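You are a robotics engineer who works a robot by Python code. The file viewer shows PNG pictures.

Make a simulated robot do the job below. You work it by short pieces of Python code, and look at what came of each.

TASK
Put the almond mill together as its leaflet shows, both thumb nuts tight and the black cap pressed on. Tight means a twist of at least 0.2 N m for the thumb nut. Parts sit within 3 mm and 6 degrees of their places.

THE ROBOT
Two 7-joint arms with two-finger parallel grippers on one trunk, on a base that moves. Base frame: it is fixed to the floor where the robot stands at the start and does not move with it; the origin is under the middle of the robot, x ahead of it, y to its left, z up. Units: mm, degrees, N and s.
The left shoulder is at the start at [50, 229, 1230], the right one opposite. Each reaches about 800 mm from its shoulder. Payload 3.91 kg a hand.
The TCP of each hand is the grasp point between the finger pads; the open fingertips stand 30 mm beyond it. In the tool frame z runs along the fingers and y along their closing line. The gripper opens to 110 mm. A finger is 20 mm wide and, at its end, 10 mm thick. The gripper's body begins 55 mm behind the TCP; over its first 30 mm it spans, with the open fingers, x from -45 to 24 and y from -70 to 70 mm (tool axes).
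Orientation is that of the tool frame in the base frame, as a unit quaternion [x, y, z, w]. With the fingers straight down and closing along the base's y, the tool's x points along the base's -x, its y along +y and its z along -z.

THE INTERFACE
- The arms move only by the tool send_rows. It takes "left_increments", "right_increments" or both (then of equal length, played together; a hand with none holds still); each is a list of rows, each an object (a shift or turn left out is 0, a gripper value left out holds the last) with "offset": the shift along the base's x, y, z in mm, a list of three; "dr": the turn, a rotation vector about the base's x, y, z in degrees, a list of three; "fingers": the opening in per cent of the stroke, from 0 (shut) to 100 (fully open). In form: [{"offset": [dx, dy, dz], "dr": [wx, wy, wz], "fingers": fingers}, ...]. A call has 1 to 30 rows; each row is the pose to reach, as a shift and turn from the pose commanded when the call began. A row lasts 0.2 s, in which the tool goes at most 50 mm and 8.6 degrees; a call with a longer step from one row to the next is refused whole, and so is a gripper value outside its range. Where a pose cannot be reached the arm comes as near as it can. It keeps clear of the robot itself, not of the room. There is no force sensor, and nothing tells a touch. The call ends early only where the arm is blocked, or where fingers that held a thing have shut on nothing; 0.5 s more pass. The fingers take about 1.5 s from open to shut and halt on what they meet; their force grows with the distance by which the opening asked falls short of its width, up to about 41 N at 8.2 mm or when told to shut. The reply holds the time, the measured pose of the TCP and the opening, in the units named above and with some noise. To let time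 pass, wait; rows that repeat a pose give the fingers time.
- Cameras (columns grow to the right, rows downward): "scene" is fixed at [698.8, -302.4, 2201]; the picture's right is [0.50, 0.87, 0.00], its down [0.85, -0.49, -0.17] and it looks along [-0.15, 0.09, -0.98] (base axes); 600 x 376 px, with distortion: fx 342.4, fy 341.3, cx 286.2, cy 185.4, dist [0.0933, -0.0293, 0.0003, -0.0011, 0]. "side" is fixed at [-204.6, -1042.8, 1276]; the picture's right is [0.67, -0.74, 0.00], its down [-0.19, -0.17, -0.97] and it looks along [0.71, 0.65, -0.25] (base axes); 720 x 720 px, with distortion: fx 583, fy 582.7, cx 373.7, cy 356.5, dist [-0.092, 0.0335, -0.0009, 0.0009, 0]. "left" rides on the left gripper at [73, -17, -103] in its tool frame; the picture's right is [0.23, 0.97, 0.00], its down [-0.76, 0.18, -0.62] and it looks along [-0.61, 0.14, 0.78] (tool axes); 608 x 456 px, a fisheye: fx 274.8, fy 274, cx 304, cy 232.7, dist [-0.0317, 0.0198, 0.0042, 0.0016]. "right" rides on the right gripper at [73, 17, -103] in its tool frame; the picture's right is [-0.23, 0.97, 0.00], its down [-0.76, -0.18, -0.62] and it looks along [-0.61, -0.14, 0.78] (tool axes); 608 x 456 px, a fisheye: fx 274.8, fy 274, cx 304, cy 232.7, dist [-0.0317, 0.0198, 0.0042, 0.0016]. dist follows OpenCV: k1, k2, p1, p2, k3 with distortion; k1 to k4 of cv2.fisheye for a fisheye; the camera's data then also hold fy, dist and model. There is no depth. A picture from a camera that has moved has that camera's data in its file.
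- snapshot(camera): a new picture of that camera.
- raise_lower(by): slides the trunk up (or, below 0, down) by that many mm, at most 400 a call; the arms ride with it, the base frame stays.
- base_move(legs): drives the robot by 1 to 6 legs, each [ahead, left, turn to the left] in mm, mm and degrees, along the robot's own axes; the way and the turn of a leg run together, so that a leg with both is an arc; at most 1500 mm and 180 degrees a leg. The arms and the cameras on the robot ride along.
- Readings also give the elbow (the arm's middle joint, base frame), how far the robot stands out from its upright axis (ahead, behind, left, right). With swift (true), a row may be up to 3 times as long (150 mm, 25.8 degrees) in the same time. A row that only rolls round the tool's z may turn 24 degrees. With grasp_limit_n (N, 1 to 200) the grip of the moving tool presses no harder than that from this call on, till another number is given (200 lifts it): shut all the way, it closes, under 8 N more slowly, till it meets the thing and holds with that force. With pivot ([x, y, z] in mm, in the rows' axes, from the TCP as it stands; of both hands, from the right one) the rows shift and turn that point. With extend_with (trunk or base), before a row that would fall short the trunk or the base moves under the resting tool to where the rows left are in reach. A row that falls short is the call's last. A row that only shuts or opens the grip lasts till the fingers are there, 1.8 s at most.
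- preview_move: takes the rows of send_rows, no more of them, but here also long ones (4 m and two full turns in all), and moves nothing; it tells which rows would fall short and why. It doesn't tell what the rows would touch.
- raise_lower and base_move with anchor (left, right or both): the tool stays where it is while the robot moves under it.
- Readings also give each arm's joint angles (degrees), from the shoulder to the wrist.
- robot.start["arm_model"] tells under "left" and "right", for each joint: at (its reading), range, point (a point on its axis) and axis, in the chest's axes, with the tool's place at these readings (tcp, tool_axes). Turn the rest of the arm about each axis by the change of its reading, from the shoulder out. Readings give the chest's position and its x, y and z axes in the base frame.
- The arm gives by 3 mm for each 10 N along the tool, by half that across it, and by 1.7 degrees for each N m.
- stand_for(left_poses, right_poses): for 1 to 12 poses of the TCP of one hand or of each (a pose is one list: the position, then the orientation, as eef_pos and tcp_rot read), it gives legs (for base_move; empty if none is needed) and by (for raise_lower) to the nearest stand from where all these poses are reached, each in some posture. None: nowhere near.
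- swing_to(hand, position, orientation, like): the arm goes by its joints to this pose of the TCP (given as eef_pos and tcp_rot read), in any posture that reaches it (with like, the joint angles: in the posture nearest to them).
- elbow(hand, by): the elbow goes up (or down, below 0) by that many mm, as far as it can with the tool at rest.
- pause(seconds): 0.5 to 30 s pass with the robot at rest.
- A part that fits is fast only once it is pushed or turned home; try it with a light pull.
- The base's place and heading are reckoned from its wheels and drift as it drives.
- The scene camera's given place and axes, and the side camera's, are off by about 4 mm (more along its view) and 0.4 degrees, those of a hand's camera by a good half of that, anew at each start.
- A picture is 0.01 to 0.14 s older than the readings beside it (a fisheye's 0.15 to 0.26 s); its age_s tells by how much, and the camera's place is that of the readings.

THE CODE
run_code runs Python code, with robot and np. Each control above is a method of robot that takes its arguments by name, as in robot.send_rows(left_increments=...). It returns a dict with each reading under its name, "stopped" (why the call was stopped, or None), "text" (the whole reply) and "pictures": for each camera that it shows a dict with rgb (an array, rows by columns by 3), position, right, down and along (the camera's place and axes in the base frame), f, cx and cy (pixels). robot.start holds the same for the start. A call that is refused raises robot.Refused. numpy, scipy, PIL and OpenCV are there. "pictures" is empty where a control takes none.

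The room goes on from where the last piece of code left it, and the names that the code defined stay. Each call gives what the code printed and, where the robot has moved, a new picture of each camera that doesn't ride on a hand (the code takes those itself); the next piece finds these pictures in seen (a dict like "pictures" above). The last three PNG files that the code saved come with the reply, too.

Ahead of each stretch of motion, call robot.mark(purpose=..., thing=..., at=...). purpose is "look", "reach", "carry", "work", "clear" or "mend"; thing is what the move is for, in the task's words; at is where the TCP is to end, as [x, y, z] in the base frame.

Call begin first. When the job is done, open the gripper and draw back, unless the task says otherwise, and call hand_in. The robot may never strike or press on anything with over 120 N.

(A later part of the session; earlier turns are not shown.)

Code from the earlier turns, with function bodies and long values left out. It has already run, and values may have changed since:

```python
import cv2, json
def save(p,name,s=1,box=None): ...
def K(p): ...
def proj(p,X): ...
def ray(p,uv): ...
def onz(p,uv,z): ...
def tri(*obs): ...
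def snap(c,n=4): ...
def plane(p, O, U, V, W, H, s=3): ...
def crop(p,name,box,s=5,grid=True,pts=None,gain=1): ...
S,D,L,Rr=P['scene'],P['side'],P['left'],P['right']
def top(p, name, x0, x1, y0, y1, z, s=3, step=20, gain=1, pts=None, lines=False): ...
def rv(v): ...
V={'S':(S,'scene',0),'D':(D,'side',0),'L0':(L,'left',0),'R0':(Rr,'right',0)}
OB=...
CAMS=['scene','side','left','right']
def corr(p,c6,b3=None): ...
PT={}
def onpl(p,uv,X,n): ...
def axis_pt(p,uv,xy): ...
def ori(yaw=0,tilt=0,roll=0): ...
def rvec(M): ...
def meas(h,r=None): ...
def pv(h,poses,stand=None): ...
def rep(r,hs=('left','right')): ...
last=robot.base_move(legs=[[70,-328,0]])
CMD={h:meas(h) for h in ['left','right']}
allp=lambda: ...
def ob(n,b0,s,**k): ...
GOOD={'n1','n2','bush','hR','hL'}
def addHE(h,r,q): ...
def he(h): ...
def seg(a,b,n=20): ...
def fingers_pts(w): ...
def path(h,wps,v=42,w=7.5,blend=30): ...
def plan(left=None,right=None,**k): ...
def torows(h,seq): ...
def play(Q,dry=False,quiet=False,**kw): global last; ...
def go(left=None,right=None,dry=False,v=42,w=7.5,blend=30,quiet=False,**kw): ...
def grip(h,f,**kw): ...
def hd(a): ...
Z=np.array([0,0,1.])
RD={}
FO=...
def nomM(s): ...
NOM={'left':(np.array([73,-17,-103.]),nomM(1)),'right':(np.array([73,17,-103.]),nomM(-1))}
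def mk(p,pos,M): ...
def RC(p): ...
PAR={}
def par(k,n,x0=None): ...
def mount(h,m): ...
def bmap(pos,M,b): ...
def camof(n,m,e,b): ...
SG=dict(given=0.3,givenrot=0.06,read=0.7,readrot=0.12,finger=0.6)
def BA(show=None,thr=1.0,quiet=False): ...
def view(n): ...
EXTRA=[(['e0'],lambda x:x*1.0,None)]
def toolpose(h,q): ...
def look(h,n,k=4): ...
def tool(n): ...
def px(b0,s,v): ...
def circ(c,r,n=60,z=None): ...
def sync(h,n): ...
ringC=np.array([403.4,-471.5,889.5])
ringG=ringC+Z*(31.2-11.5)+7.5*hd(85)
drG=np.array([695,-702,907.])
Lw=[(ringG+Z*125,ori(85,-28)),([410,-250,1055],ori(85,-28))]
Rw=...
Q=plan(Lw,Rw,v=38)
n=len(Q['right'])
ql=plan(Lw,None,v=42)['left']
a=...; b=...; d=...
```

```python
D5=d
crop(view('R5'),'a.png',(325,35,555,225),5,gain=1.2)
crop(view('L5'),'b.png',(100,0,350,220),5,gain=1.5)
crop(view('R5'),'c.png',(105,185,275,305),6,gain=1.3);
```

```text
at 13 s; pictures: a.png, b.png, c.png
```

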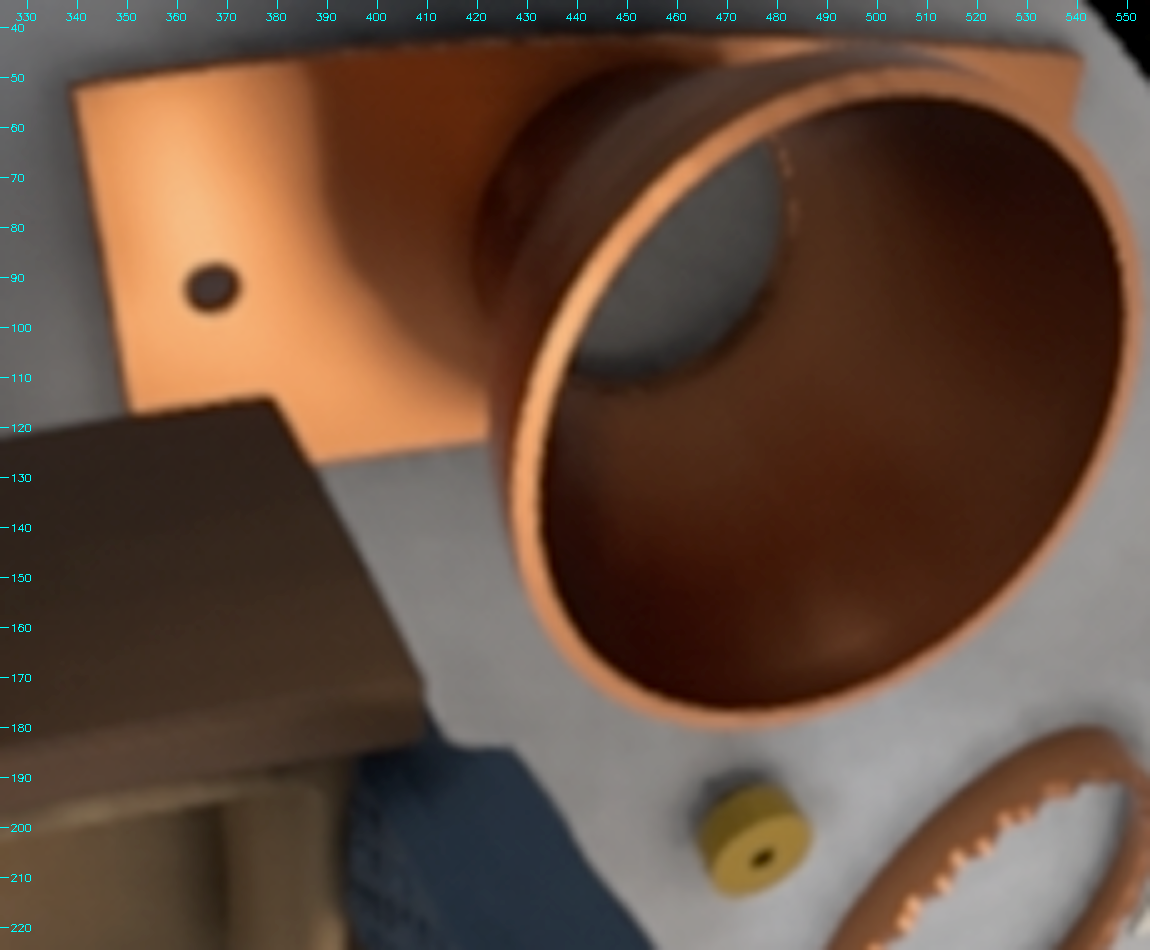

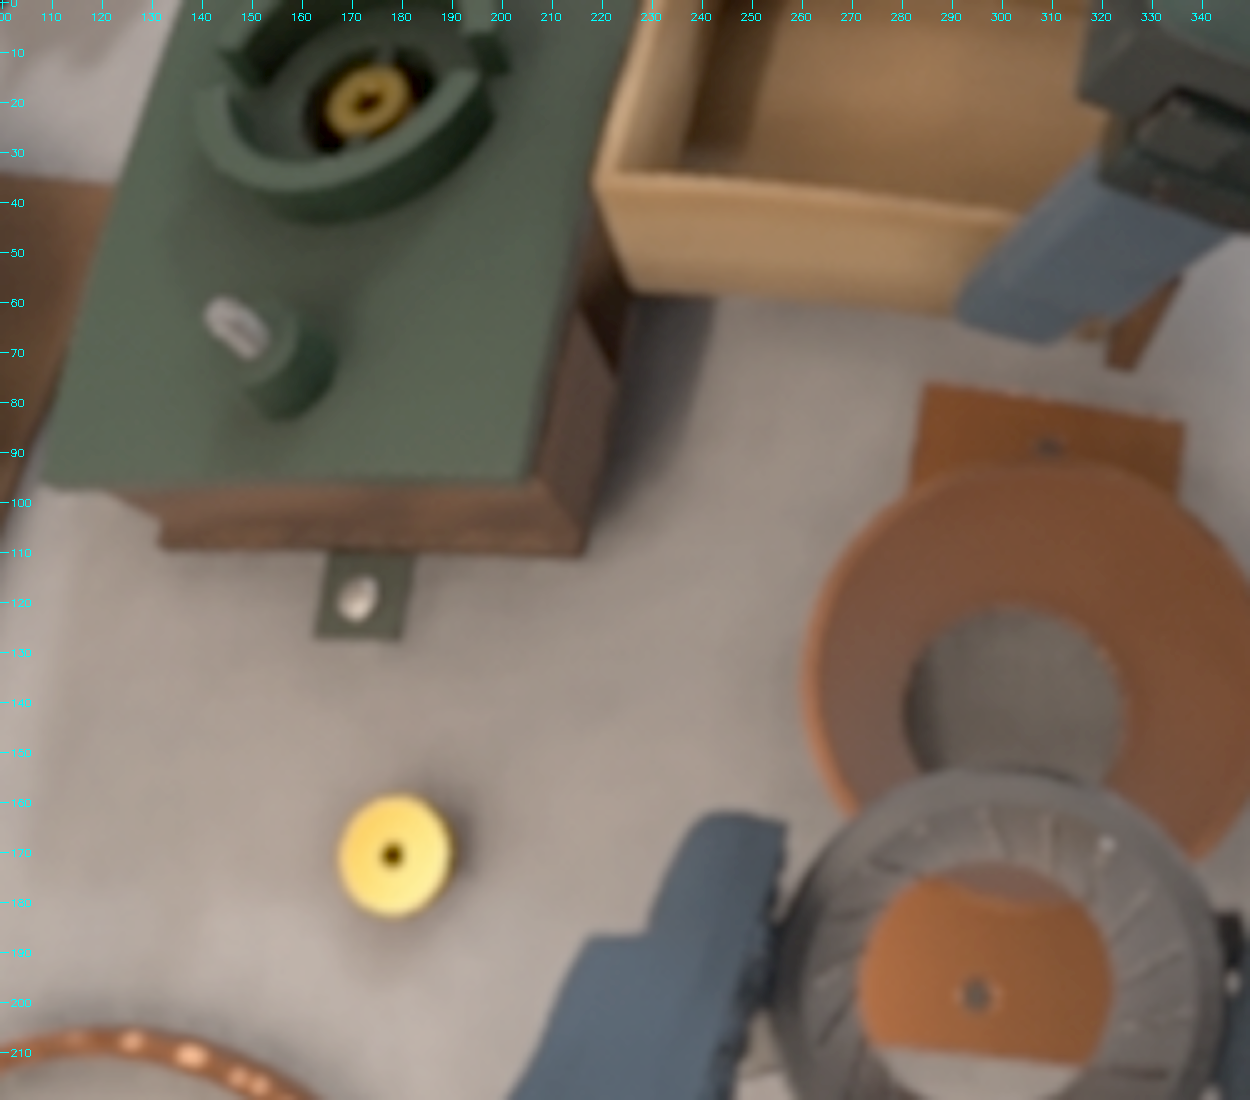

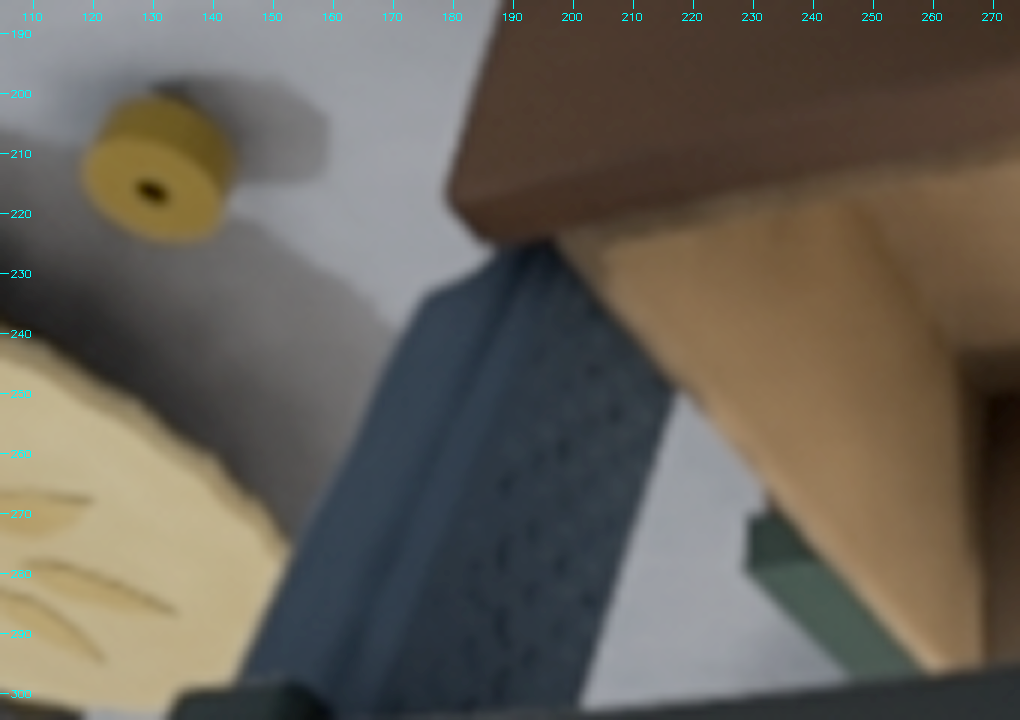

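```python
ob('R5',(325,35),5,hR=(213,287.5),hFR=(73,93),hFL=(1085,58),n2=(762.5,858))
ob('R5',(105,185),6,n1=(152,191.5),FR=(744,570))
ob('L5',(100,0),5,bush=(367,101.5),sL=(216,309),BL=(38,487),FL=(522,477),scL=(358,597),n2=(392,855),hR=(1048,446.5),hL=(976,995),hBR=(924,383),hFR=(1186,423),bFL=(585,556))
OB['L3']={'ring':px((150,60),3,(438,417))}
ob('R3',(100,40),3,dbFR=(290,347),dbFL=(825,220))
FO+=[('left',49.9,-1,1,px((100,0),5,(788,822))),('left',49.9,1,1,px((200,110),6,(912,444)))]
for k in ['dFL','dFR']: PT.pop(k,None)
SG.update(given=2.0,givenrot=.35,read=2.0,readrot=.35)
BA(True)
```

```text
cost 108.6
D rms 0.29 {'wFR': [-1.1, 0.5]}
S rms 0.26 {}
L0 rms 0.44 {'FL': [-1.9, 0.8], 'sR': [-1.2, 0.5]}
R0 rms 0.27 {}
L1 rms 0.15 {}
R1 rms 0.22 {}
L2 rms 0.15 {}
R2 rms 0.15 {}
R5 rms 0.14 {}
L5 rms 0.26 {}
L3 rms 0.03 {}
R3 rms 0.05 {}
fingers rms 0.27 {}
b0 [-1.62 -0.77 -0.48] [1.63 1.74 0.17]
eL0 [ 0.74  0.13  0.93 -0.08  0.02  0.04] 
eL1 [ 0.18  0.81  0.99  0.05  0.08 -0.01] 
eL2 [ 0.59 -0.7  -1.7   0.11 -0.04 -0.32] 
eL3 [-0.76 -0.16  0.35 -0.02  0.02 -0.06] 
eL4 [-0.47  0.52  0.19 -0.08  0.03 -0.08] 
eL5 [-1.53  1.57  0.34  0.01  0.1  -0.12] 
eR0 [ 0.27 -0.12 -1.58 -0.13  0.04 -0.08] 
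eR1 [-0.41 -0.22 -0.36 -0.02  0.13 -0.04] 
eR2 [ 0.57  1.2  -1.68  0.02  0.1   0.05] 
eR3 [ 0.37  0.01  0.23  0.05 -0.01 -0.01] 
eR4 [ 0.04 -0.48 -0.18  0.   -0.01  0.03] 
eR5 [ 0.79 -3.62  3.55 -0.03 -0.29 -0.01] 
fg [-0.76  0.78 -3.05] [0.13 0.32 1.34]
gleft [ 0.32 -0.03 -0.7   0.08 -0.08 -0.01  0.94 -0.52  1.14 -0.   -0.02  0.01] [1.39 1.4  2.11 0.24 0.25 0.32 1.41 1.42 2.12 0.2  0.21 0.28]
gright [-0.15 -0.11 -0.8   0.02 -0.03 -0.02  0.21 -0.09  0.36  0.03 -0.   -0.01] [2.12 2.19 2.13 0.33 0.34 0.33 2.12 2.19 2.13 0.28 0.29 0.28]
mleft [-2.    1.48  0.65 -0.2  -0.05  0.22] [0.73 0.58 1.36 0.18 0.22 0.14]
mright [-2.8   2.29  4.66 -0.15 -0.03 -0.13] [0.73 0.65 1.35 0.2  0.25 0.15]
mscene [ 0.57  0.74 -6.05 -0.22  0.17 -0.18] [3.53 3.53 3.84 0.16 0.16 0.18]
mside [-0.82  1.21 -1.02 -0.14 -0.04 -0.21] [2.77 2.91 2.82 0.17 0.15 0.15]
BL [ 612.9 -342.7  924.6] [1.3 1.1 2. ]
BR [ 607.3 -518.5  926.1] [1.2 0.9 1.8]
FL [ 500.2 -340.3  923.9] [1.  1.  1.8]
FR [ 496.4 -515.8  925.7] [0.9 0.8 1.6]
bFL [ 500.4 -339.4  861.8] [1.1 1.  1.9]
bFR [ 495.9 -517.7  861.4] [1.  0.9 1.9]
bush [ 552.3 -429.6  926.2] [0.9 0.9 1.6]
dBL [ 781.2 -661.9  906.2] [1.9 1.2 2. ]
dBR [ 776.4 -749.6  907.4] [1.9 1.3 2. ]
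dbFL [ 677.  -652.7  862.8] [1.6 1.  2.3]
dbFR [ 673.5 -751.3  862.2] [1.4 1.2 2. ]
hBL [ 429.  -230.4  862.2] [1.3 1.3 2.7]
hBR [ 426.5 -389.7  862.9] [1.  1.  1.9]
hFL [ 366.  -228.9  862.9] [1.1 1.3 2. ]
hFR [ 363.6 -389.   863.2] [0.9 1.  1.8]
hL [ 397.2 -243.4  863.4] [1.1 1.1 1.9]
hR [ 395.  -375.8  864.2] [0.9 0.9 1.7]
n1 [ 438.8 -605.7  874.7] [0.9 0.9 1.6]
n2 [ 534.7 -265.7  873.9] [1.1 1.1 1.9]
ring [ 404.4 -470.1  887.3] [0.8 0.9 1.7]
sL [ 554.  -363.3  961.8] [1.  1.  1.7]
sR [ 550.6 -495.   960.8] [1.1 0.8 1.7]
scL [ 554.5 -327.3  865.5] [1.3 1.1 2.4]
scR [ 549.6 -532.2  865.9] [1.2 1.  2. ]
tip [ 397.1 -141.  1001.5] [1.4 1.5 2. ]
wBL [ 434.8 -117.1  877.7] [1.6 1.6 2.9]
wBR [ 421.4 -177.5  878.6] [1.4 1.4 2.2]
wFL [ 374.  -104.6  878.5] [1.5 1.6 2.3]
wFR [ 361.9 -164.6  879.3] [1.4 1.5 2.2]
at 13 s; pictures: none, as the robot has not moved
```

```python
def fk(h,j,r=None,full=False):
    r=r or last;m=robot.start['arm_model'][h];T=np.eye(4);ax=[]
    for q,q0_,p,a in zip(j,m['at'],m['point'],m['axis']):
        a=np.array(a,float);a/=np.linalg.norm(a);p=np.array(p,float)
        ax.append((T[:3,:3]@p+T[:3,3],T[:3,:3]@a))
        A=np.eye(4);A[:3,:3]=rv(a*(q-q0_));A[:3,3]=p-A[:3,:3]@p;T=T@A
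    C=np.array(r['chest axes']);c=np.array(r['chest position'])
    if np.sign(C[1,0])!=np.sign(r['robot x, y, heading'][2]): C=C.T
    return c+C@(T[:3,:3]@np.array(m['tcp'])+T[:3,3]),C@T[:3,:3]@np.array(m['tool_axes']).T
for h in NOM: print(h,fk(h,last[h+'_joint angles'])[0].round(1),meas(h)[0])
last=robot.pause(seconds=0.5);rep(last)
for h in NOM: print(h,fk(h,last[h+'_joint angles'])[0].round(1),meas(h)[0],toolpose(h,snap(h,1))[0].round(1),toolpose(h,V[h[0].upper()+'5'][0])[0].round(1),tool(h[0].upper()+'5')[0].round(1))
q=snap('right');print(np.abs(q['rgb'].astype(float)-V['R5'][0]['rgb'])[40:130,330:420].max())
```

```text
left [ 411.5 -249.  1054.8] [ 411.5 -249.8 1054.3]
right [ 403.2 -426.9  954.5] [ 402.7 -426.6  952.4]
t 13.9 stopped: None base [67.7, -332.0, -0.7] chest [68.2, -330.8, 1230.4]
  left [ 411.4 -249.9 1054.2] err [ 1.4  0.1 -0.8] [0.23 0.17 0.02] w 49.9 j [118.5, 45.8, -123.7, 127.8, -67.9, 43.2, -27.4]
  right [ 402.7 -427.   952.8] err [ 0.7  1.  -2.2] [-0.02 -0.06 -0.12] w 88.8 j [55.5, 34.1, -77.0, 131.1, -132.0, 102.5, -91.8]
left [ 411.5 -249.1 1054.8] [ 411.4 -249.9 1054.2] [ 411.1 -248.9 1055.3] [ 411.2 -248.8 1055.4] [ 410.  -248.2 1054.6]
right [ 403.5 -428.1  954.9] [ 402.7 -427.   952.8] [ 403.  -426.   953.5] [ 401.6 -425.5  954.7] [ 403.5 -430.2  956. ]
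199.0
at 14 s; pictures: scene, side
```

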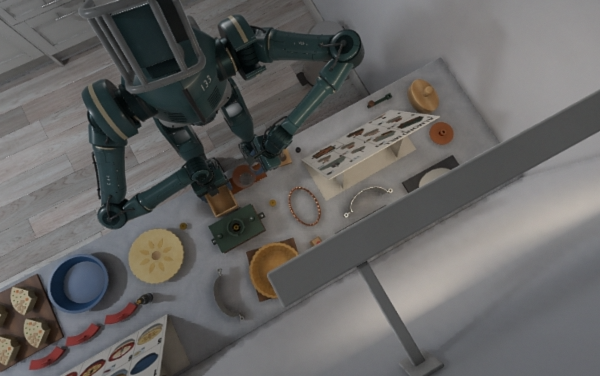

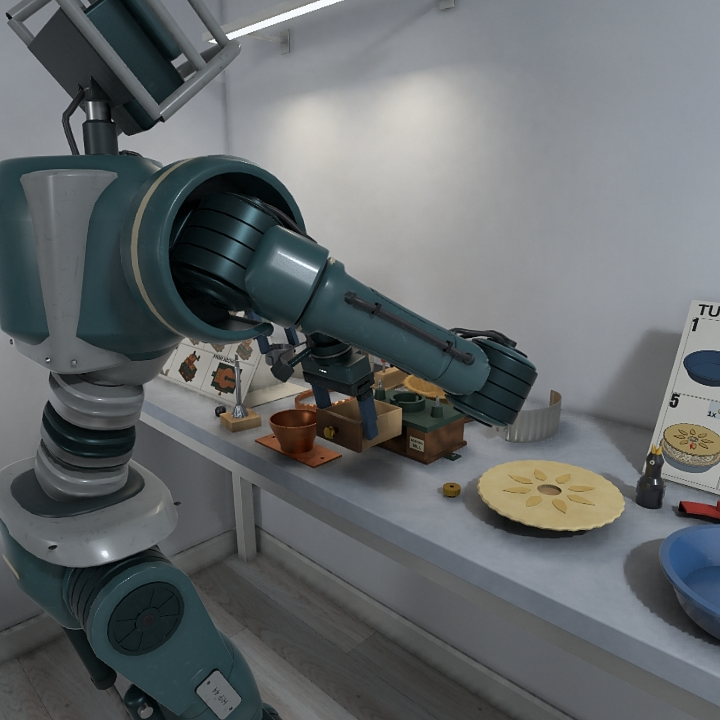

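```python
b=look('right','R6');a=look('left','L6')
def track(n_from,n_to,keys=None,r=7,sr=14):
    A=cv2.cvtColor(V[n_from][0]['rgb'],cv2.COLOR_RGB2GRAY);B=cv2.cvtColor(V[n_to][0]['rgb'],cv2.COLOR_RGB2GRAY);o={}
    for k,uv in OB[n_from].items():
        if keys and k not in keys: continue
        T=cv2.resize(cv2.getRectSubPix(A,(2*r+1,2*r+1),tuple(map(float,uv))),None,fx=8,fy=8,interpolation=cv2.INTER_CUBIC)
        W=cv2.resize(cv2.getRectSubPix(B,(2*(r+sr)+1,)*2,tuple(map(float,uv))),None,fx=8,fy=8,interpolation=cv2.INTER_CUBIC)
        _,mx,_,loc=cv2.minMaxLoc(cv2.matchTemplate(W,T,cv2.TM_CCOEFF_NORMED));d=np.array(loc)/8-sr
        print(k,d,round(mx,2));o[k]=tuple(np.array(uv)+d)
    return o
OB['R6']=track('R5','R6',r=4)
crop(b,'a.png',(0,0,608,330),2,pts=allp(),gain=1.3);
```

```text
R6 tool [ 402.98 -426.    953.54] err [ 0.98  2.   -1.46] [-0.05 -0.06 -0.17] vs reading [ 0.28  1.    0.74 -0.03  0.   -0.05]
L6 tool [ 411.1  -248.86 1055.31] err [1.1  1.14 0.31] [ 0.28  0.19 -0.09] vs reading [-0.3   1.04  1.11  0.05  0.02 -0.11]
hR [-5.     4.875] 0.98
hFR [-6.125  5.25 ] 0.96
hFL [-1.375  2.875] 0.99
n2 [-2.25   4.125] 1.0
n1 [-3.5    4.625] 1.0
FR [-4.375  5.   ] 1.0
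at 14 s; pictures: a.png
```

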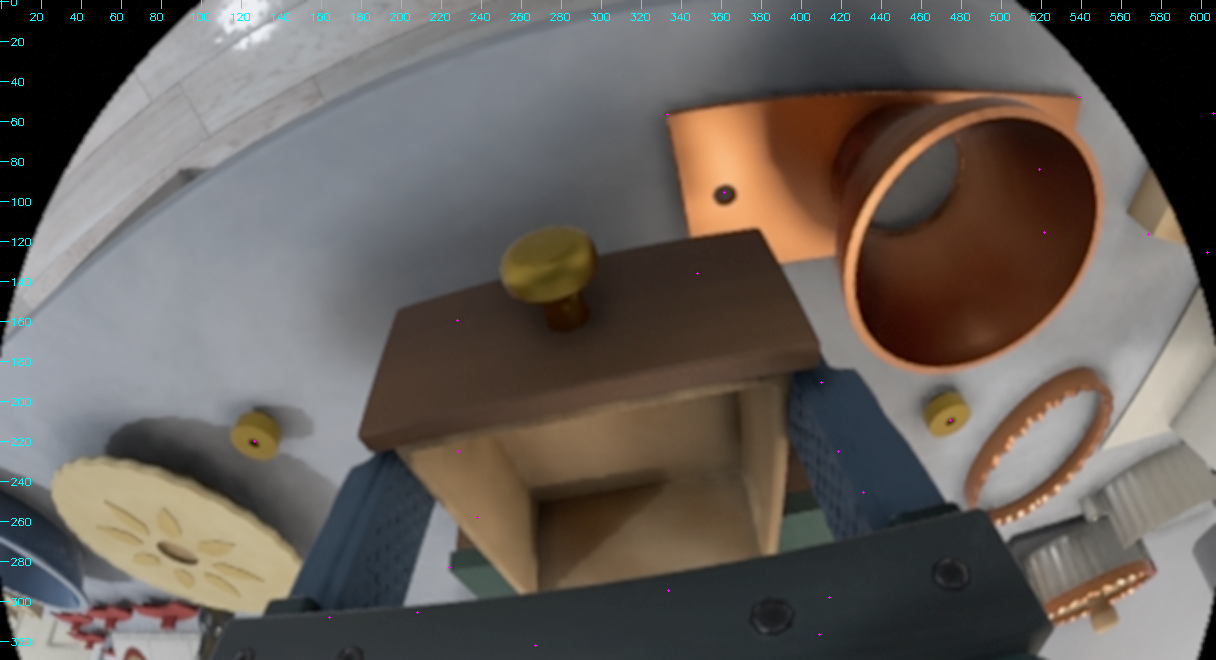

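```python
LOOSE={'L2':4,'R2':4,'L3':2,'R3':2,'R5':20}
SG.update(given=0.8,givenrot=.15,read=0.6,readrot=.12)
def BA(show=None,thr=1.0,quiet=True):
    names=sorted({k for v in OB.values() for k in v}); names=[k for k in names if sum(k in v for v in OB.values())>1]
    F=[]
    for k in names:
        if k not in PT: PT[k]=tri(*[(view(n),OB[n][k]) for n in OB if k in OB[n]])[0]
        par('p'+k,3,PT[k])
    for c in CAMS:
        sg=np.array([4,4,7,.4,.4,.4]) if c in('scene','side') else np.array([2.5,2.5,2.5,.4,.4,.4])
        F.append(([par('m'+c,6)],lambda m,sg=sg:m/sg,None))
    for b in {v[2] for v in V.values()}:
        F.append(([par('b%d'%b,3)],lambda x,b=b:x/(np.array([15,15,1.5]) if b!=1 else 1e-3),None))
    for h in NOM: F.append(([par('g'+h,12)],lambda g:g/[3,3,3,1,1,1,3,3,3,.3,.3,.3],None))
    for n in RD:
        q,h,b=V[n];lo=LOOSE.get(n,1)
        if n not in OB: continue
        F.append(([par('e'+n,6)],lambda e,lo=lo:e/np.repeat([SG['read'],SG['readrot']],3)/lo,None))
        def fg(e,g,n=n,h=h,q=q,Mq=RC(q),lo=lo):
            T=rv(e[3:])@RD[n][1];t,Mc=mount(h,g[:6])
            return np.r_[(RD[n][0]+e[:3]+T@t+g[6:9]-q['position'])/SG['given'],rvec(rv(g[9:])@T@Mc@Mq.T)/SG['givenrot']]/lo
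        F.append((['e'+n,'g'+h],fg,None))
    for n,o in OB.items():
        p,c,b=V[n];ks=[k for k in o if k in names]
        if not ks: continue
        uv=np.array([o[k] for k in ks]);sg=np.array([0.25 if k in GOOD else 0.55 for k in ks])[:,None]
        F.append((['m'+c,'e'+n if n in RD else 'e0','b%d'%b]+['p'+k for k in ks],lambda m,e,b,*X,n=n,uv=uv,sg=sg:((proj(camof(n,m,e,b),X)-uv)/sg).ravel(),(n,ks,sg)))
    F.append(([par('fg',3)],lambda x:x/[1,3,2],None))
    def ff(ml,mr,g):
        o=[]
        for h,w,sy,sx,uv in FO:
            q=mk(L,*mount(h,ml if h=='left' else mr));o.append(proj(q,[sx*(10+g[0]),sy*(w/2+g[1]),30+g[2]])[0]-uv)
        return np.ravel(o)/SG['finger']
    F.append((['mleft','mright','fg'],ff,('fingers',[str(a[:4]) for a in FO],SG['finger'])))
    F+=EXTRA
    keys=sorted({k for f in F for k in f[0]});off=dict(zip(keys,np.cumsum([0]+[len(PAR[k]) for k in keys])));N=sum(len(PAR[k]) for k in keys)
    for it in range(6):
        H=np.zeros((N,N));g=np.zeros(N);cost=0
        for ks,f,_ in F:
            a=[PAR[k].copy() for k in ks];r0=f(*a);J=[];ix=[]
            for i,k in enumerate(ks):
                for j in range(len(a[i])):
                    a[i][j]+=1e-4;J.append((f(*a)-r0)/1e-4);a[i][j]-=1e-4;ix.append(off[k]+j)
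            J=np.array(J);w=1/np.sqrt(1+(r0/2)**2);H[np.ix_(ix,ix)]+=(J*w)@J.T;g[ix]+=(J*w)@r0;cost+=(w*r0**2).sum()
        dx=np.linalg.solve(H,-g)
        for k in keys: PAR[k]=PAR[k]+dx[off[k]:off[k]+len(PAR[k])]
        if np.abs(dx).max()<0.02: break
    sd=np.sqrt(np.diag(np.linalg.inv(H)));sdv=lambda k:sd[off[k]:off[k]+len(PAR[k])]
    for k in names: PT[k]=PAR['p'+k]
    print('cost',round(cost,1))
    for ks,f,i in F:
        if i:
            e=f(*[PAR[k] for k in ks]).reshape(-1,2)*i[2]
            bad={k:v.round(1).tolist() for k,v in zip(i[1],e) if np.abs(v).max()>thr}
            if bad or not quiet: print(i[0],'rms %.2f'%np.sqrt((e**2).mean()),bad)
    for k in keys:
        if k[0]!='p' and k not in('e0','b1') and not(quiet and k[0] in 'eg'): print(k,PAR[k].round(2),sdv(k).round(2) if k[0]!='e' else '')
    for k in (names if show is True else show or []): print(k,PT[k].round(1),sdv('p'+k).round(1))
ob('R4',(150,90),4,dbFR2=(196,260))
# the table is level: equal parts are equally high
EXTRA+=[(['pn1','pn2'],lambda a,b:np.array([(a[2]-b[2])/.2]),None),(['psL','psR'],lambda a,b:np.array([(a[2]-b[2])/.5]),None),(['phL','phR'],lambda a,b:np.array([(a[2]-b[2])/.4]),None),
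 (['pFL','pFR','pBL','pBR'],lambda a,b,c,d:np.r_[a[2]-b[2],a[2]-c[2],b[2]-d[2],(a-b-c+d)[:2]]/.4,None)]
BA(True,quiet=False)
yw=np.degrees(np.arctan2(-(PT['sL']-PT['sR']+PT['FL']-PT['FR']+PT['scL']-PT['scR']+PT['BL']-PT['BR'])[0],(PT['sL']-PT['sR']+PT['FL']-PT['FR']+PT['scL']-PT['scR']+PT['BL']-PT['BR'])[1]));print('yaw',yw)
bx,by=hd(yw),hd(yw+90)
def front(p,depth=-53,s=5):
    a=np.ascontiguousarray(plane(p,np.r_[PT['bush'][:2],940]+depth*bx+100*by,-by,-Z,200,90,s));a=(255*(a/255.)**(1/1.6)).astype('uint8')
    for y in range(-100,101,10):
        for z in range(850,941,10): cv2.circle(a,(int((100-y)*s),int((940-z)*s)),1,(0,255,255),-1)
        cv2.putText(a,str(y),(int((100-y)*s)-8,12),0,.35,(0,255,255),1)
    for z in range(850,941,10): cv2.putText(a,str(z),(2,int((940-z)*s)+4),0,.35,(0,255,255),1)
    return a
save(np.vstack([front(view(n)) for n in ['D','R0','R1']]),'a.png')
```

```text
cost 120.2
D rms 0.28 {'wFR': [-1.1, 0.5]}
S rms 0.26 {}
L0 rms 0.50 {'FL': [-2.2, 1.0], 'sR': [-1.5, 0.5]}
R0 rms 0.28 {}
L1 rms 0.18 {}
R1 rms 0.20 {}
L2 rms 0.14 {}
R2 rms 0.13 {}
R5 rms 0.10 {}
L5 rms 0.30 {}
L3 rms 0.05 {}
R3 rms 0.05 {}
R6 rms 0.21 {}
fingers rms 0.30 {}
b0 [-0.45 -2.63 -0.46] [0.81 0.8  0.1 ]
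eL0 [ 0.2  -0.18  0.17 -0.07  0.02  0.03] 
eL1 [ 0.08  0.02  0.3   0.03  0.01 -0.02] 
eL2 [ 1.09 -1.12 -1.72  0.13 -0.13 -0.34] 
eL3 [-0.25 -0.48  0.1  -0.02  0.01 -0.04] 
eL5 [-0.88  0.33  0.3   0.02  0.08 -0.09] 
eR0 [ 0.24  0.27 -0.78 -0.01  0.04 -0.02] 
eR1 [-0.14 -0.41 -0.14 -0.01  0.02  0.01] 
eR2 [ 0.84  1.08 -1.92  0.02  0.12  0.06] 
eR3 [ 0.34 -0.06  0.16  0.05 -0.02 -0.02] 
eR4 [-0.05 -0.2  -0.12  0.01 -0.02  0.02] 
eR5 [ 1.29 -4.71  4.35  0.14 -0.22  0.08] 
eR6 [ 0.3   0.28  0.41  0.03 -0.05 -0.04] 
fg [-0.78  0.69 -2.71] [0.12 0.27 1.1 ]
gleft [ 0.1   0.13 -0.92  0.1  -0.06  0.03  1.33 -0.23  1.36  0.04 -0.03  0.01] [0.89 0.92 2.04 0.15 0.16 0.29 0.89 0.92 2.04 0.14 0.15 0.27]
gright [-0.81 -0.36 -0.8   0.06 -0.02 -0.02 -0.19 -0.21  0.17  0.03 -0.   -0.  ] [1.84 2.13 1.85 0.27 0.3  0.27 1.84 2.13 1.84 0.26 0.29 0.26]
mleft [-1.98  1.39  1.15 -0.24 -0.1   0.21] [0.57 0.35 1.15 0.1  0.13 0.1 ]
mright [-3.36  2.3   5.44 -0.17  0.07 -0.06] [0.5  0.35 1.13 0.09 0.13 0.09]
mscene [ 0.34  0.59 -3.33 -0.18  0.18 -0.19] [3.51 3.51 3.23 0.15 0.15 0.15]
mside [-1.71  2.65  1.   -0.05 -0.04 -0.08] [2.36 2.6  1.85 0.15 0.13 0.11]
BL [ 612.2 -343.7  925.3] [0.8 0.6 1.2]
BR [ 608.3 -519.1  925.5] [0.8 0.6 1.2]
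FL [ 500.5 -341.2  925.2] [0.6 0.6 1.1]
FR [ 496.7 -516.4  925.5] [0.6 0.5 1.1]
bFL [ 500.7 -340.3  862.3] [0.8 0.6 1.4]
bFR [ 496.3 -518.1  861.5] [0.7 0.6 1.4]
bush [ 552.5 -430.3  926.3] [0.6 0.5 1.1]
dBL [ 781.  -662.2  905.6] [1.6 0.9 1.6]
dBR [ 776.4 -749.6  906.7] [1.6 1.  1.6]
dbFL [ 677.3 -652.9  862.4] [1.4 0.8 1.9]
dbFR [ 673.8 -751.2  861.5] [1.1 0.8 1.5]
hBL [ 429.6 -231.7  862.7] [0.9 0.9 2.3]
hBR [ 427.1 -390.5  863.3] [0.7 0.6 1.4]
hFL [ 366.7 -230.1  864.1] [0.7 0.8 1.3]
hFR [ 364.5 -389.9  863.7] [0.6 0.5 1.3]
hL [ 397.8 -244.6  864.4] [0.6 0.6 1.2]
hR [ 395.7 -376.6  864.5] [0.5 0.4 1.2]
n1 [ 439.3 -606.   874.5] [0.6 0.5 1.1]
n2 [ 535.  -266.8  874.5] [0.7 0.6 1.1]
ring [ 405.  -470.7  887.6] [0.5 0.5 1.3]
sL [ 554.4 -364.3  961.5] [0.7 0.6 1.2]
sR [ 550.5 -495.6  961.3] [0.7 0.5 1.2]
scL [ 554.7 -328.3  866. ] [1.  0.7 2. ]
scR [ 549.9 -532.7  865.9] [1.  0.7 1.5]
tip [ 397.7 -142.7 1002.4] [0.9 0.9 1.4]
wBL [ 435.1 -118.9  879.3] [1.2 1.1 2.3]
wBR [ 421.9 -178.9  879.7] [1.  0.9 1.6]
wFL [ 374.6 -106.3  880. ] [1.  1.  1.7]
wFR [ 362.6 -166.   880.5] [1.  1.  1.6]
yaw -1.3607143981752503
at 14 s; pictures: a.png
```

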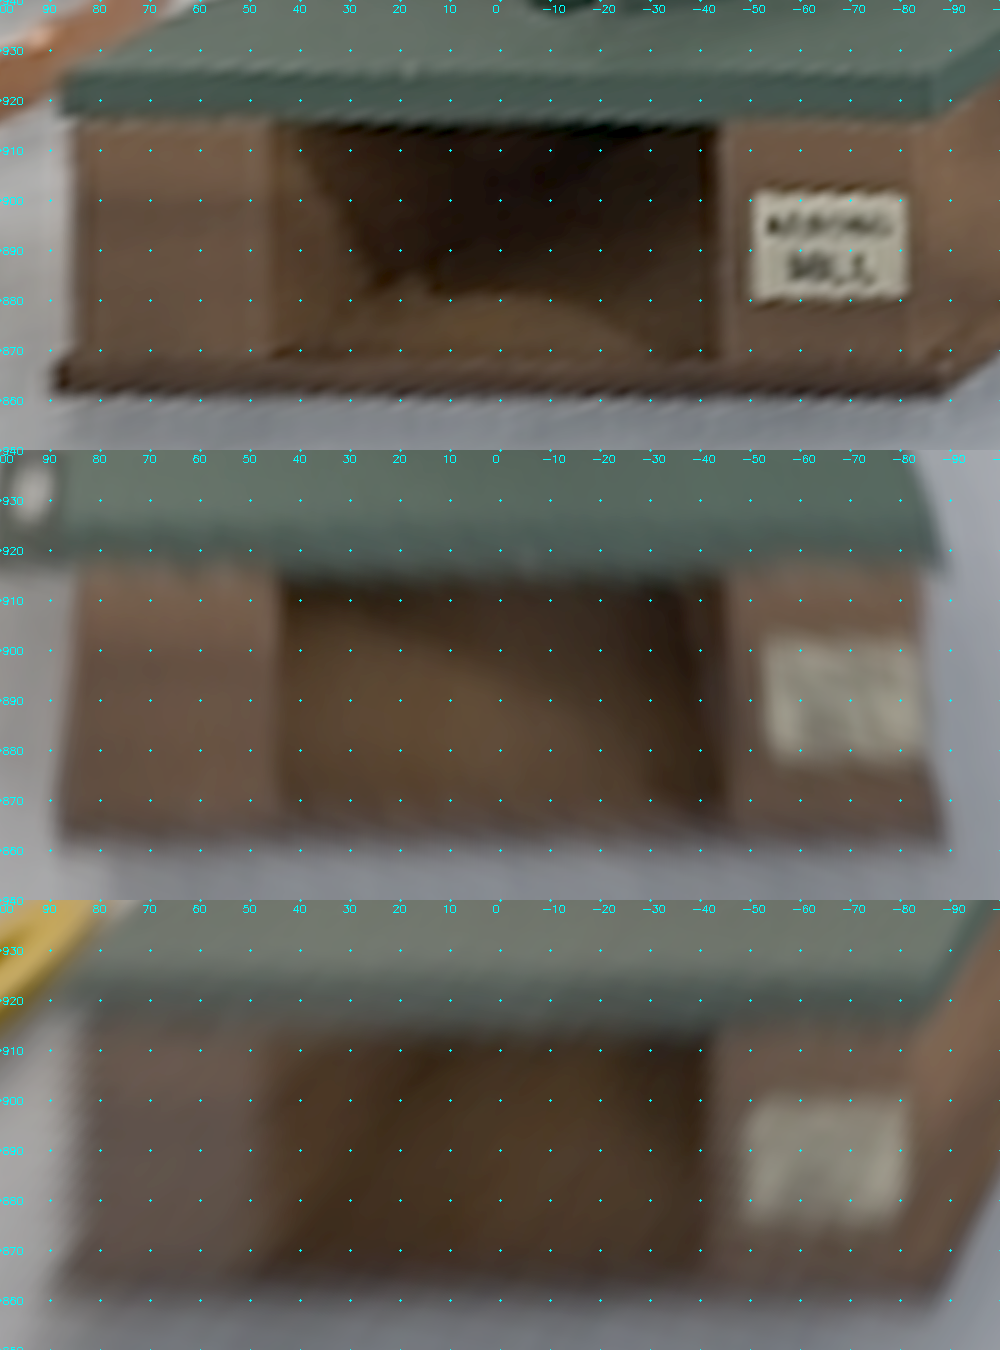

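```python
def plan(left=None,right=None,ease=True,**k):
    H={h:path(h,w_,**k) for h,w_ in (('left',left),('right',right)) if w_}
    T=max(a[0] for a in H.values())
    if not ease: wt=np.ones(max(1,int(np.ceil(T-1e-6))))
    elif T<=1.2: wt=np.array([1,.2,.02])
    else: wt=np.r_[.5,np.ones(max(0,int(np.ceil(T-1.2)))),.55,.14,.02]
    u=np.cumsum(wt)/wt.sum()
    return {h:[a[1](t*a[0]) for t in u] for h,a in H.items()}
def resync(h,rot=True):
    p,M=meas(h);CMD[h]=(p,M if rot else CMD[h][1])
MC=np.array([552.5,-430.1,0]);yw=-1.35;bx,by=hd(yw),hd(yw+90)
def mill(a,b,z): return MC+a*bx+b*by+z*Z
resync('right',False)
go(right=[(mill(-147,0,925),ori(yw,15.3)),(mill(-142,0,915),ori(yw,15.3))],v=15)
a=look('left','L7');b=look('right','R7')
crop(a,'a.png',(150,0,350,130),6,pts=allp(),gain=1.6);crop(b,'b.png',(100,40,560,340),3,pts=allp(),gain=1.4)
V['D7']=(snap('side'),'side',0);crop(view('D7'),'c.png',(320,390,450,490),8,gain=1.5);
```

```text
t 15.2 stopped: None base [67.7, -332.0, -0.7] chest [68.2, -330.8, 1230.4]
  right [ 411.1 -428.4  915.8] err [ 0.6 -1.6  0.8] [-0.12 -0.46 -0.4 ] w 88.8 j [52.6, 34.7, -80.8, 127.0, -137.9, 96.7, -93.5]
L7 tool [ 410.88 -249.51 1055.1 ] err [0.88 0.49 0.1 ] [ 0.26  0.21 -0.06] vs reading [-0.52  0.39  0.8   0.03  0.04 -0.09]
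R7 tool [ 409.13 -426.49  915.49] err [-1.41  0.27  0.49] [ 0.04 -0.44 -0.26] vs reading [-1.97  1.91 -0.31  0.16  0.02  0.14]
at 15 s; pictures: scene, side, a.png, b.png, c.png
```

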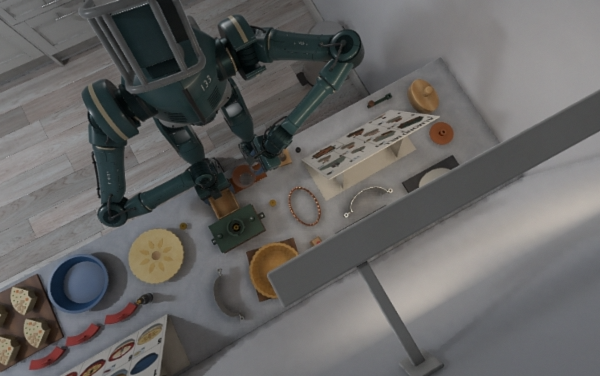

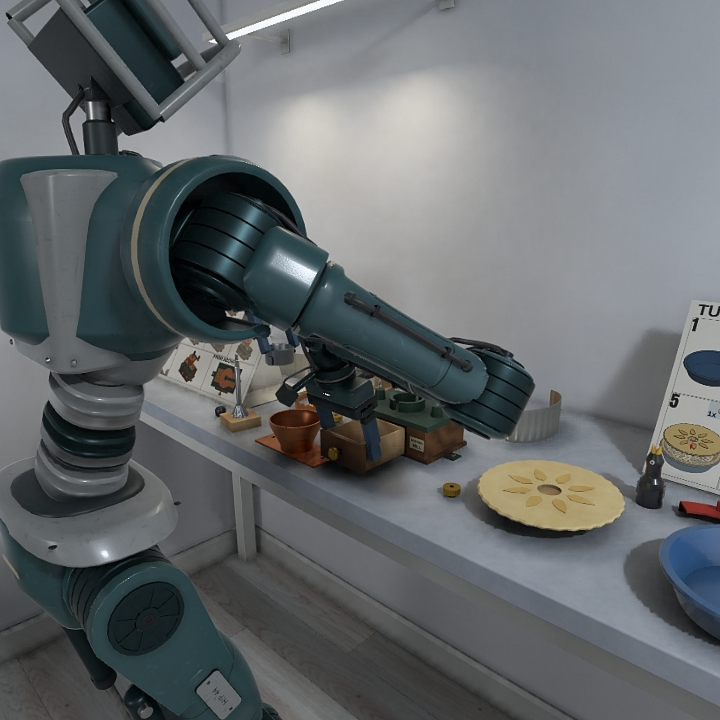

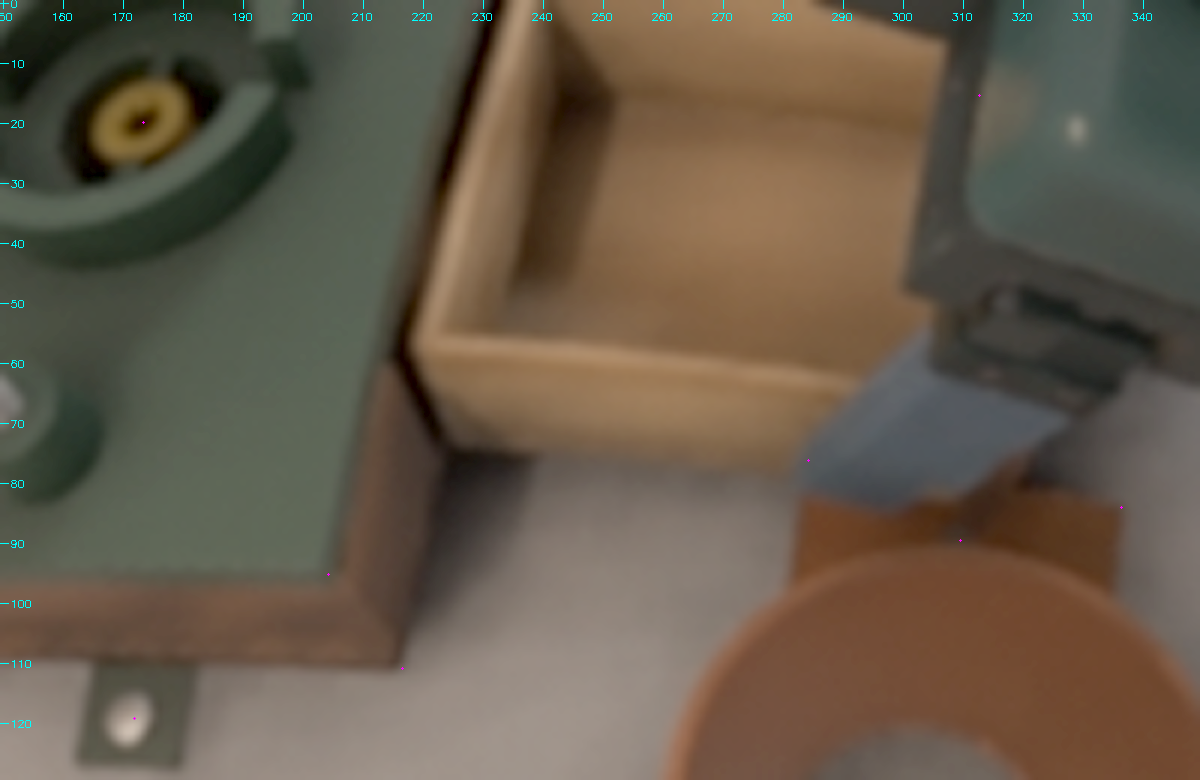

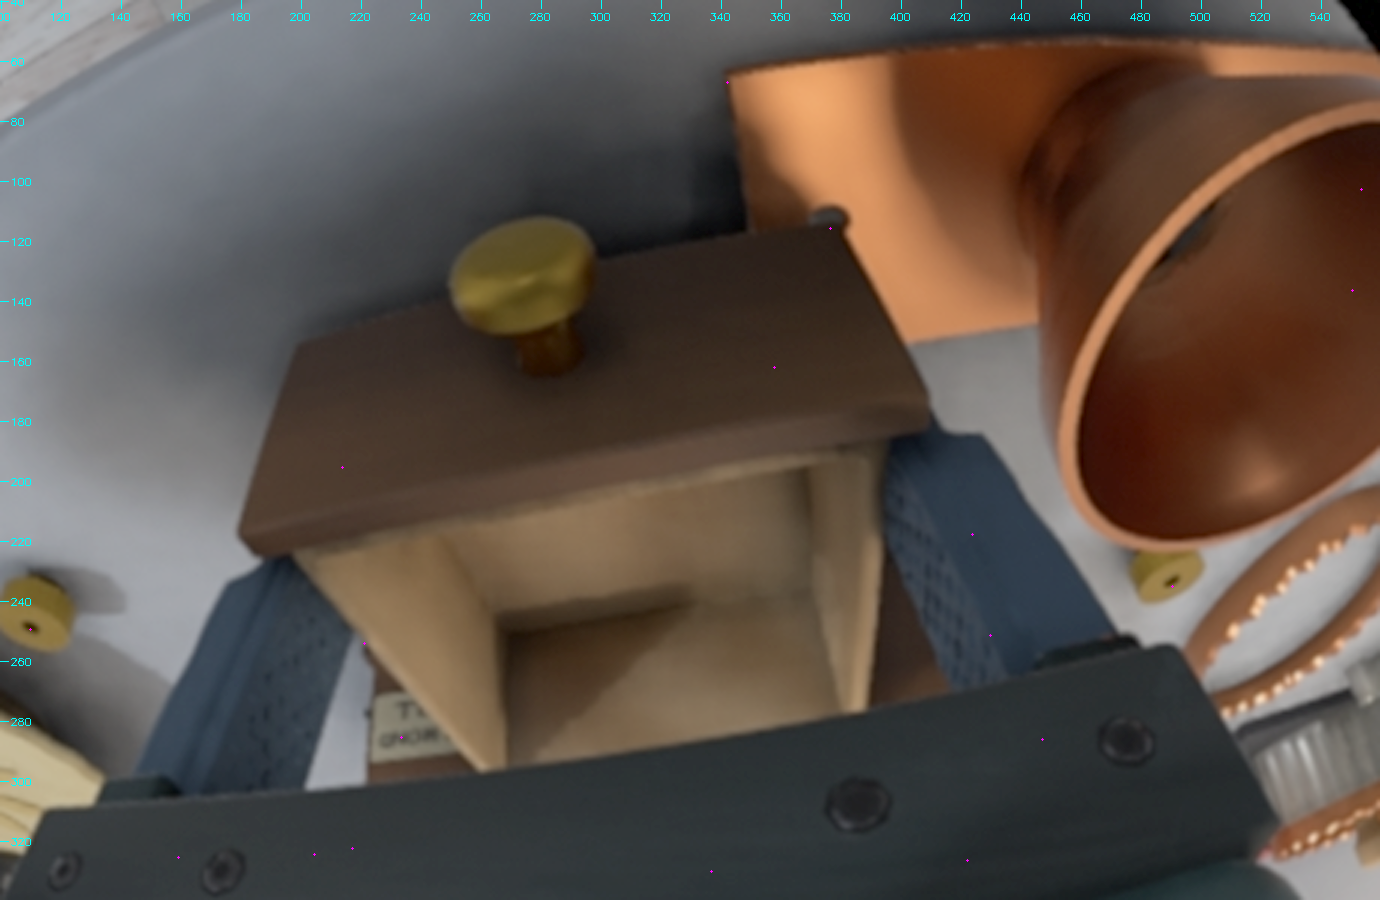

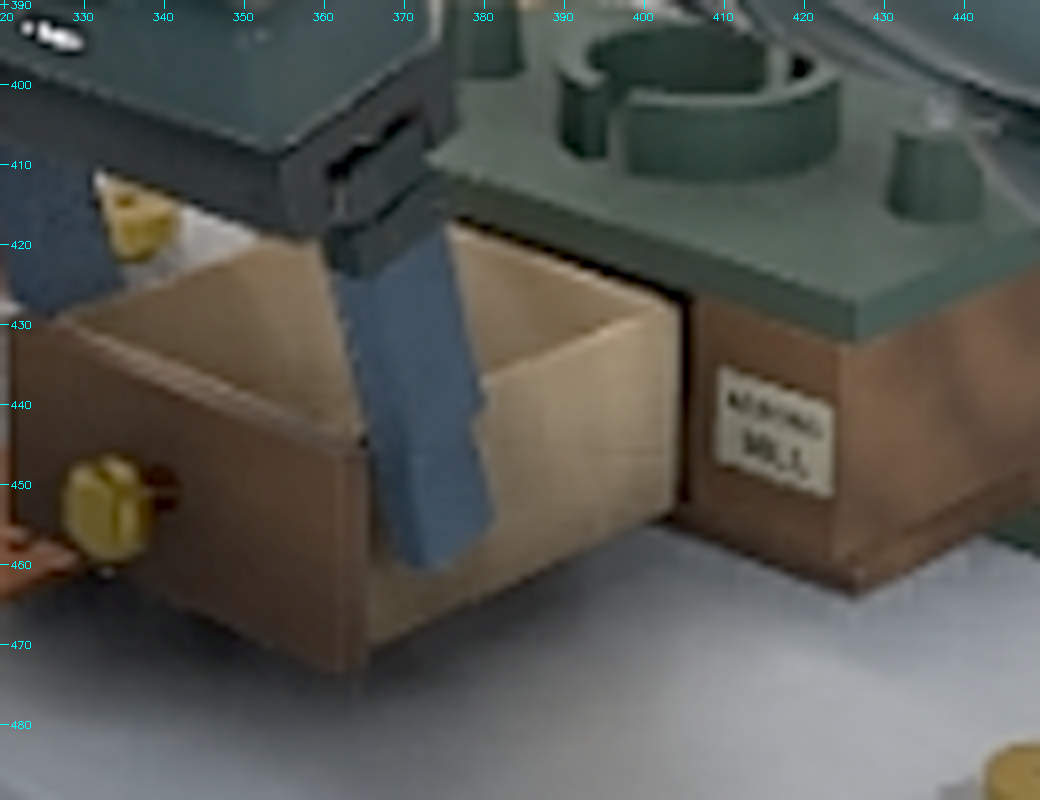

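```python
OB['L7']=track('L5','L7',['bush','sL','BL','FL','scL','n2','hL','bFL'],r=4,sr=3)
ob('R7',(100,40),3,hFR=(725,73),n1=(31,627),n2=(1171,581),hR=(828,218))
BA([])
def inmill(X): X=np.array(X)-MC; return np.array([X@bx,X@by,X[2]]).round(1)
print('R7 tool',inmill(tool('R7')[0]),PAR['eR7'].round(2),'reading',inmill(meas('right')[0]))
a=view('L7');d=view('D7')
print('top rear left',inmill(onz(a,px((150,0),6,(413,346)),914.6)),'bottom',inmill(onz(a,px((150,0),6,(447,449)),869.6)))
print('opening left',inmill(onz(a,px((150,0),6,(443,453)),867.5)),inmill(onz(a,px((150,0),6,(392,357)),917)))
for dz in (-57,-58,-59): print('rear right',inmill(onpl(d,px((320,390),8,(682,303)),mill(dz,0,0),bx)),inmill(onpl(d,px((320,390),8,(675,510)),mill(dz,0,0),bx)))
print('opening right',inmill(onpl(d,px((320,390),8,(695,298)),mill(-53,0,0),bx)),inmill(onpl(d,px((320,390),8,(691,505)),mill(-53,0,0),bx)))
top(a,'a.png',440,540,-480,-330,914.6,8,5,1.6,lines=True);
```

```text
bush [ 0.   -0.25] 0.98
sL [ 0.    -0.125] 0.98
BL [-0.125  0.   ] 1.0
FL [-0.375  0.   ] 0.97
scL [-0.125  0.125] 0.99
n2 [-0.125  0.125] 1.0
hL [ 0.    -0.375] 0.9
bFL [-0.125  0.   ] 1.0
cost 151.0
D rms 0.29 {'wFR': [-1.1, 0.5]}
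L0 rms 0.51 {'FL': [-2.2, 1.1], 'sR': [-1.5, 0.5]}
b0 [-0.37 -2.86 -0.45] [0.79 0.75 0.1 ]
fg [-0.78  0.67 -2.53] [0.12 0.25 1.02]
mleft [-1.92  1.35  1.45 -0.27 -0.14  0.22] [0.54 0.35 1.07 0.1  0.12 0.1 ]
mright [-3.31  2.25  5.65 -0.2   0.04 -0.05] [0.47 0.33 1.05 0.08 0.13 0.09]
mscene [ 0.29  0.57 -3.04 -0.2   0.19 -0.17] [3.5  3.51 3.17 0.15 0.15 0.15]
mside [-1.96  3.01  1.2  -0.05 -0.02 -0.12] [2.35 2.58 1.76 0.15 0.13 0.11]
R7 tool [-142.1   -0.2  916.2] [-0.67  1.48  0.4   0.18 -0.    0.03] reading [-141.4   -1.6  915.8]
top rear left [-57.4  41.4 914.6] bottom [-56.4  43.9 869.6]
opening left [-55.2  44.  867.5] [-54.8  44.8 917. ]
rear right [-57.  -44.7 914.4] [-57.  -43.8 867.6]
rear right [-58.  -45.5 914.9] [-58.  -44.6 868.2]
rear right [-59.  -46.3 915.5] [-59.  -45.4 868.8]
opening right [-53.  -44.8 914.4] [-53.  -44.8 867.7]
at 15 s; pictures: a.png
```

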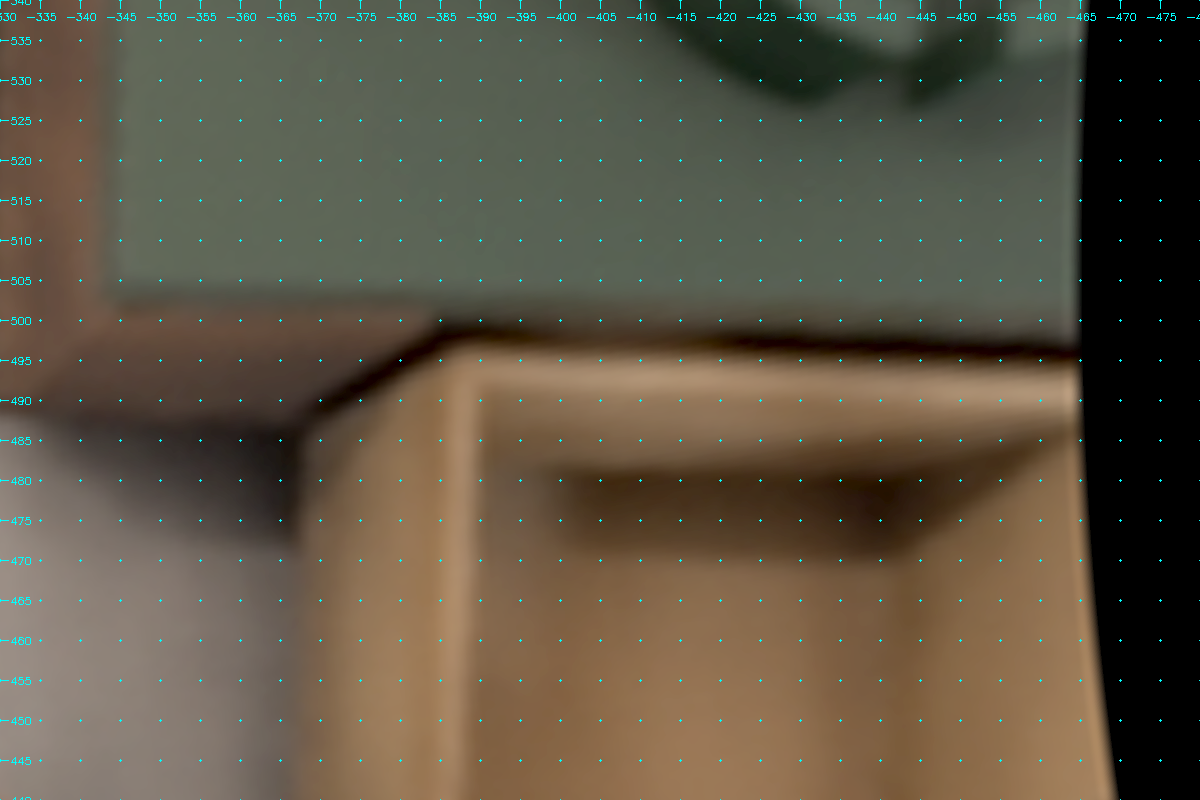

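```python
robot.mark(purpose='work',thing='drawer',at=[478,-428,914])
M_=ori(yw+.3,15.2)
go(right=[(mill(-140,.5,914),M_),(mill(-133,.5,913.9),M_)],v=5)
e=meas('right')[0]-CMD['right'][0]
a=look('left','L8');b=look('right','R8')
crop(a,'a.png',(150,0,350,130),6,gain=1.6);crop(b,'b.png',(100,40,560,340),3,gain=1.4);
```

```text
t 16.3 stopped: None base [67.7, -332.0, -0.7] chest [68.2, -330.8, 1230.4]
  right [ 418.4 -427.8  915.6] err [-1.1 -1.3  1.7] [ 0.15 -0.54 -0.09] w 88.8 j [53.2, 34.7, -80.5, 125.4, -137.3, 95.6, -95.1]
L8 tool [ 411.07 -249.67 1054.81] err [ 1.07  0.33 -0.19] [ 0.24  0.21 -0.05] vs reading [-0.33  0.23  0.51  0.01  0.04 -0.08]
R8 tool [ 419.69 -427.69  915.73] err [ 0.15 -1.22  1.83] [ 0.14 -0.47 -0.09] vs reading [ 1.29  0.11  0.13 -0.01  0.07 -0.01]
at 16 s; pictures: scene, side, a.png, b.png
```

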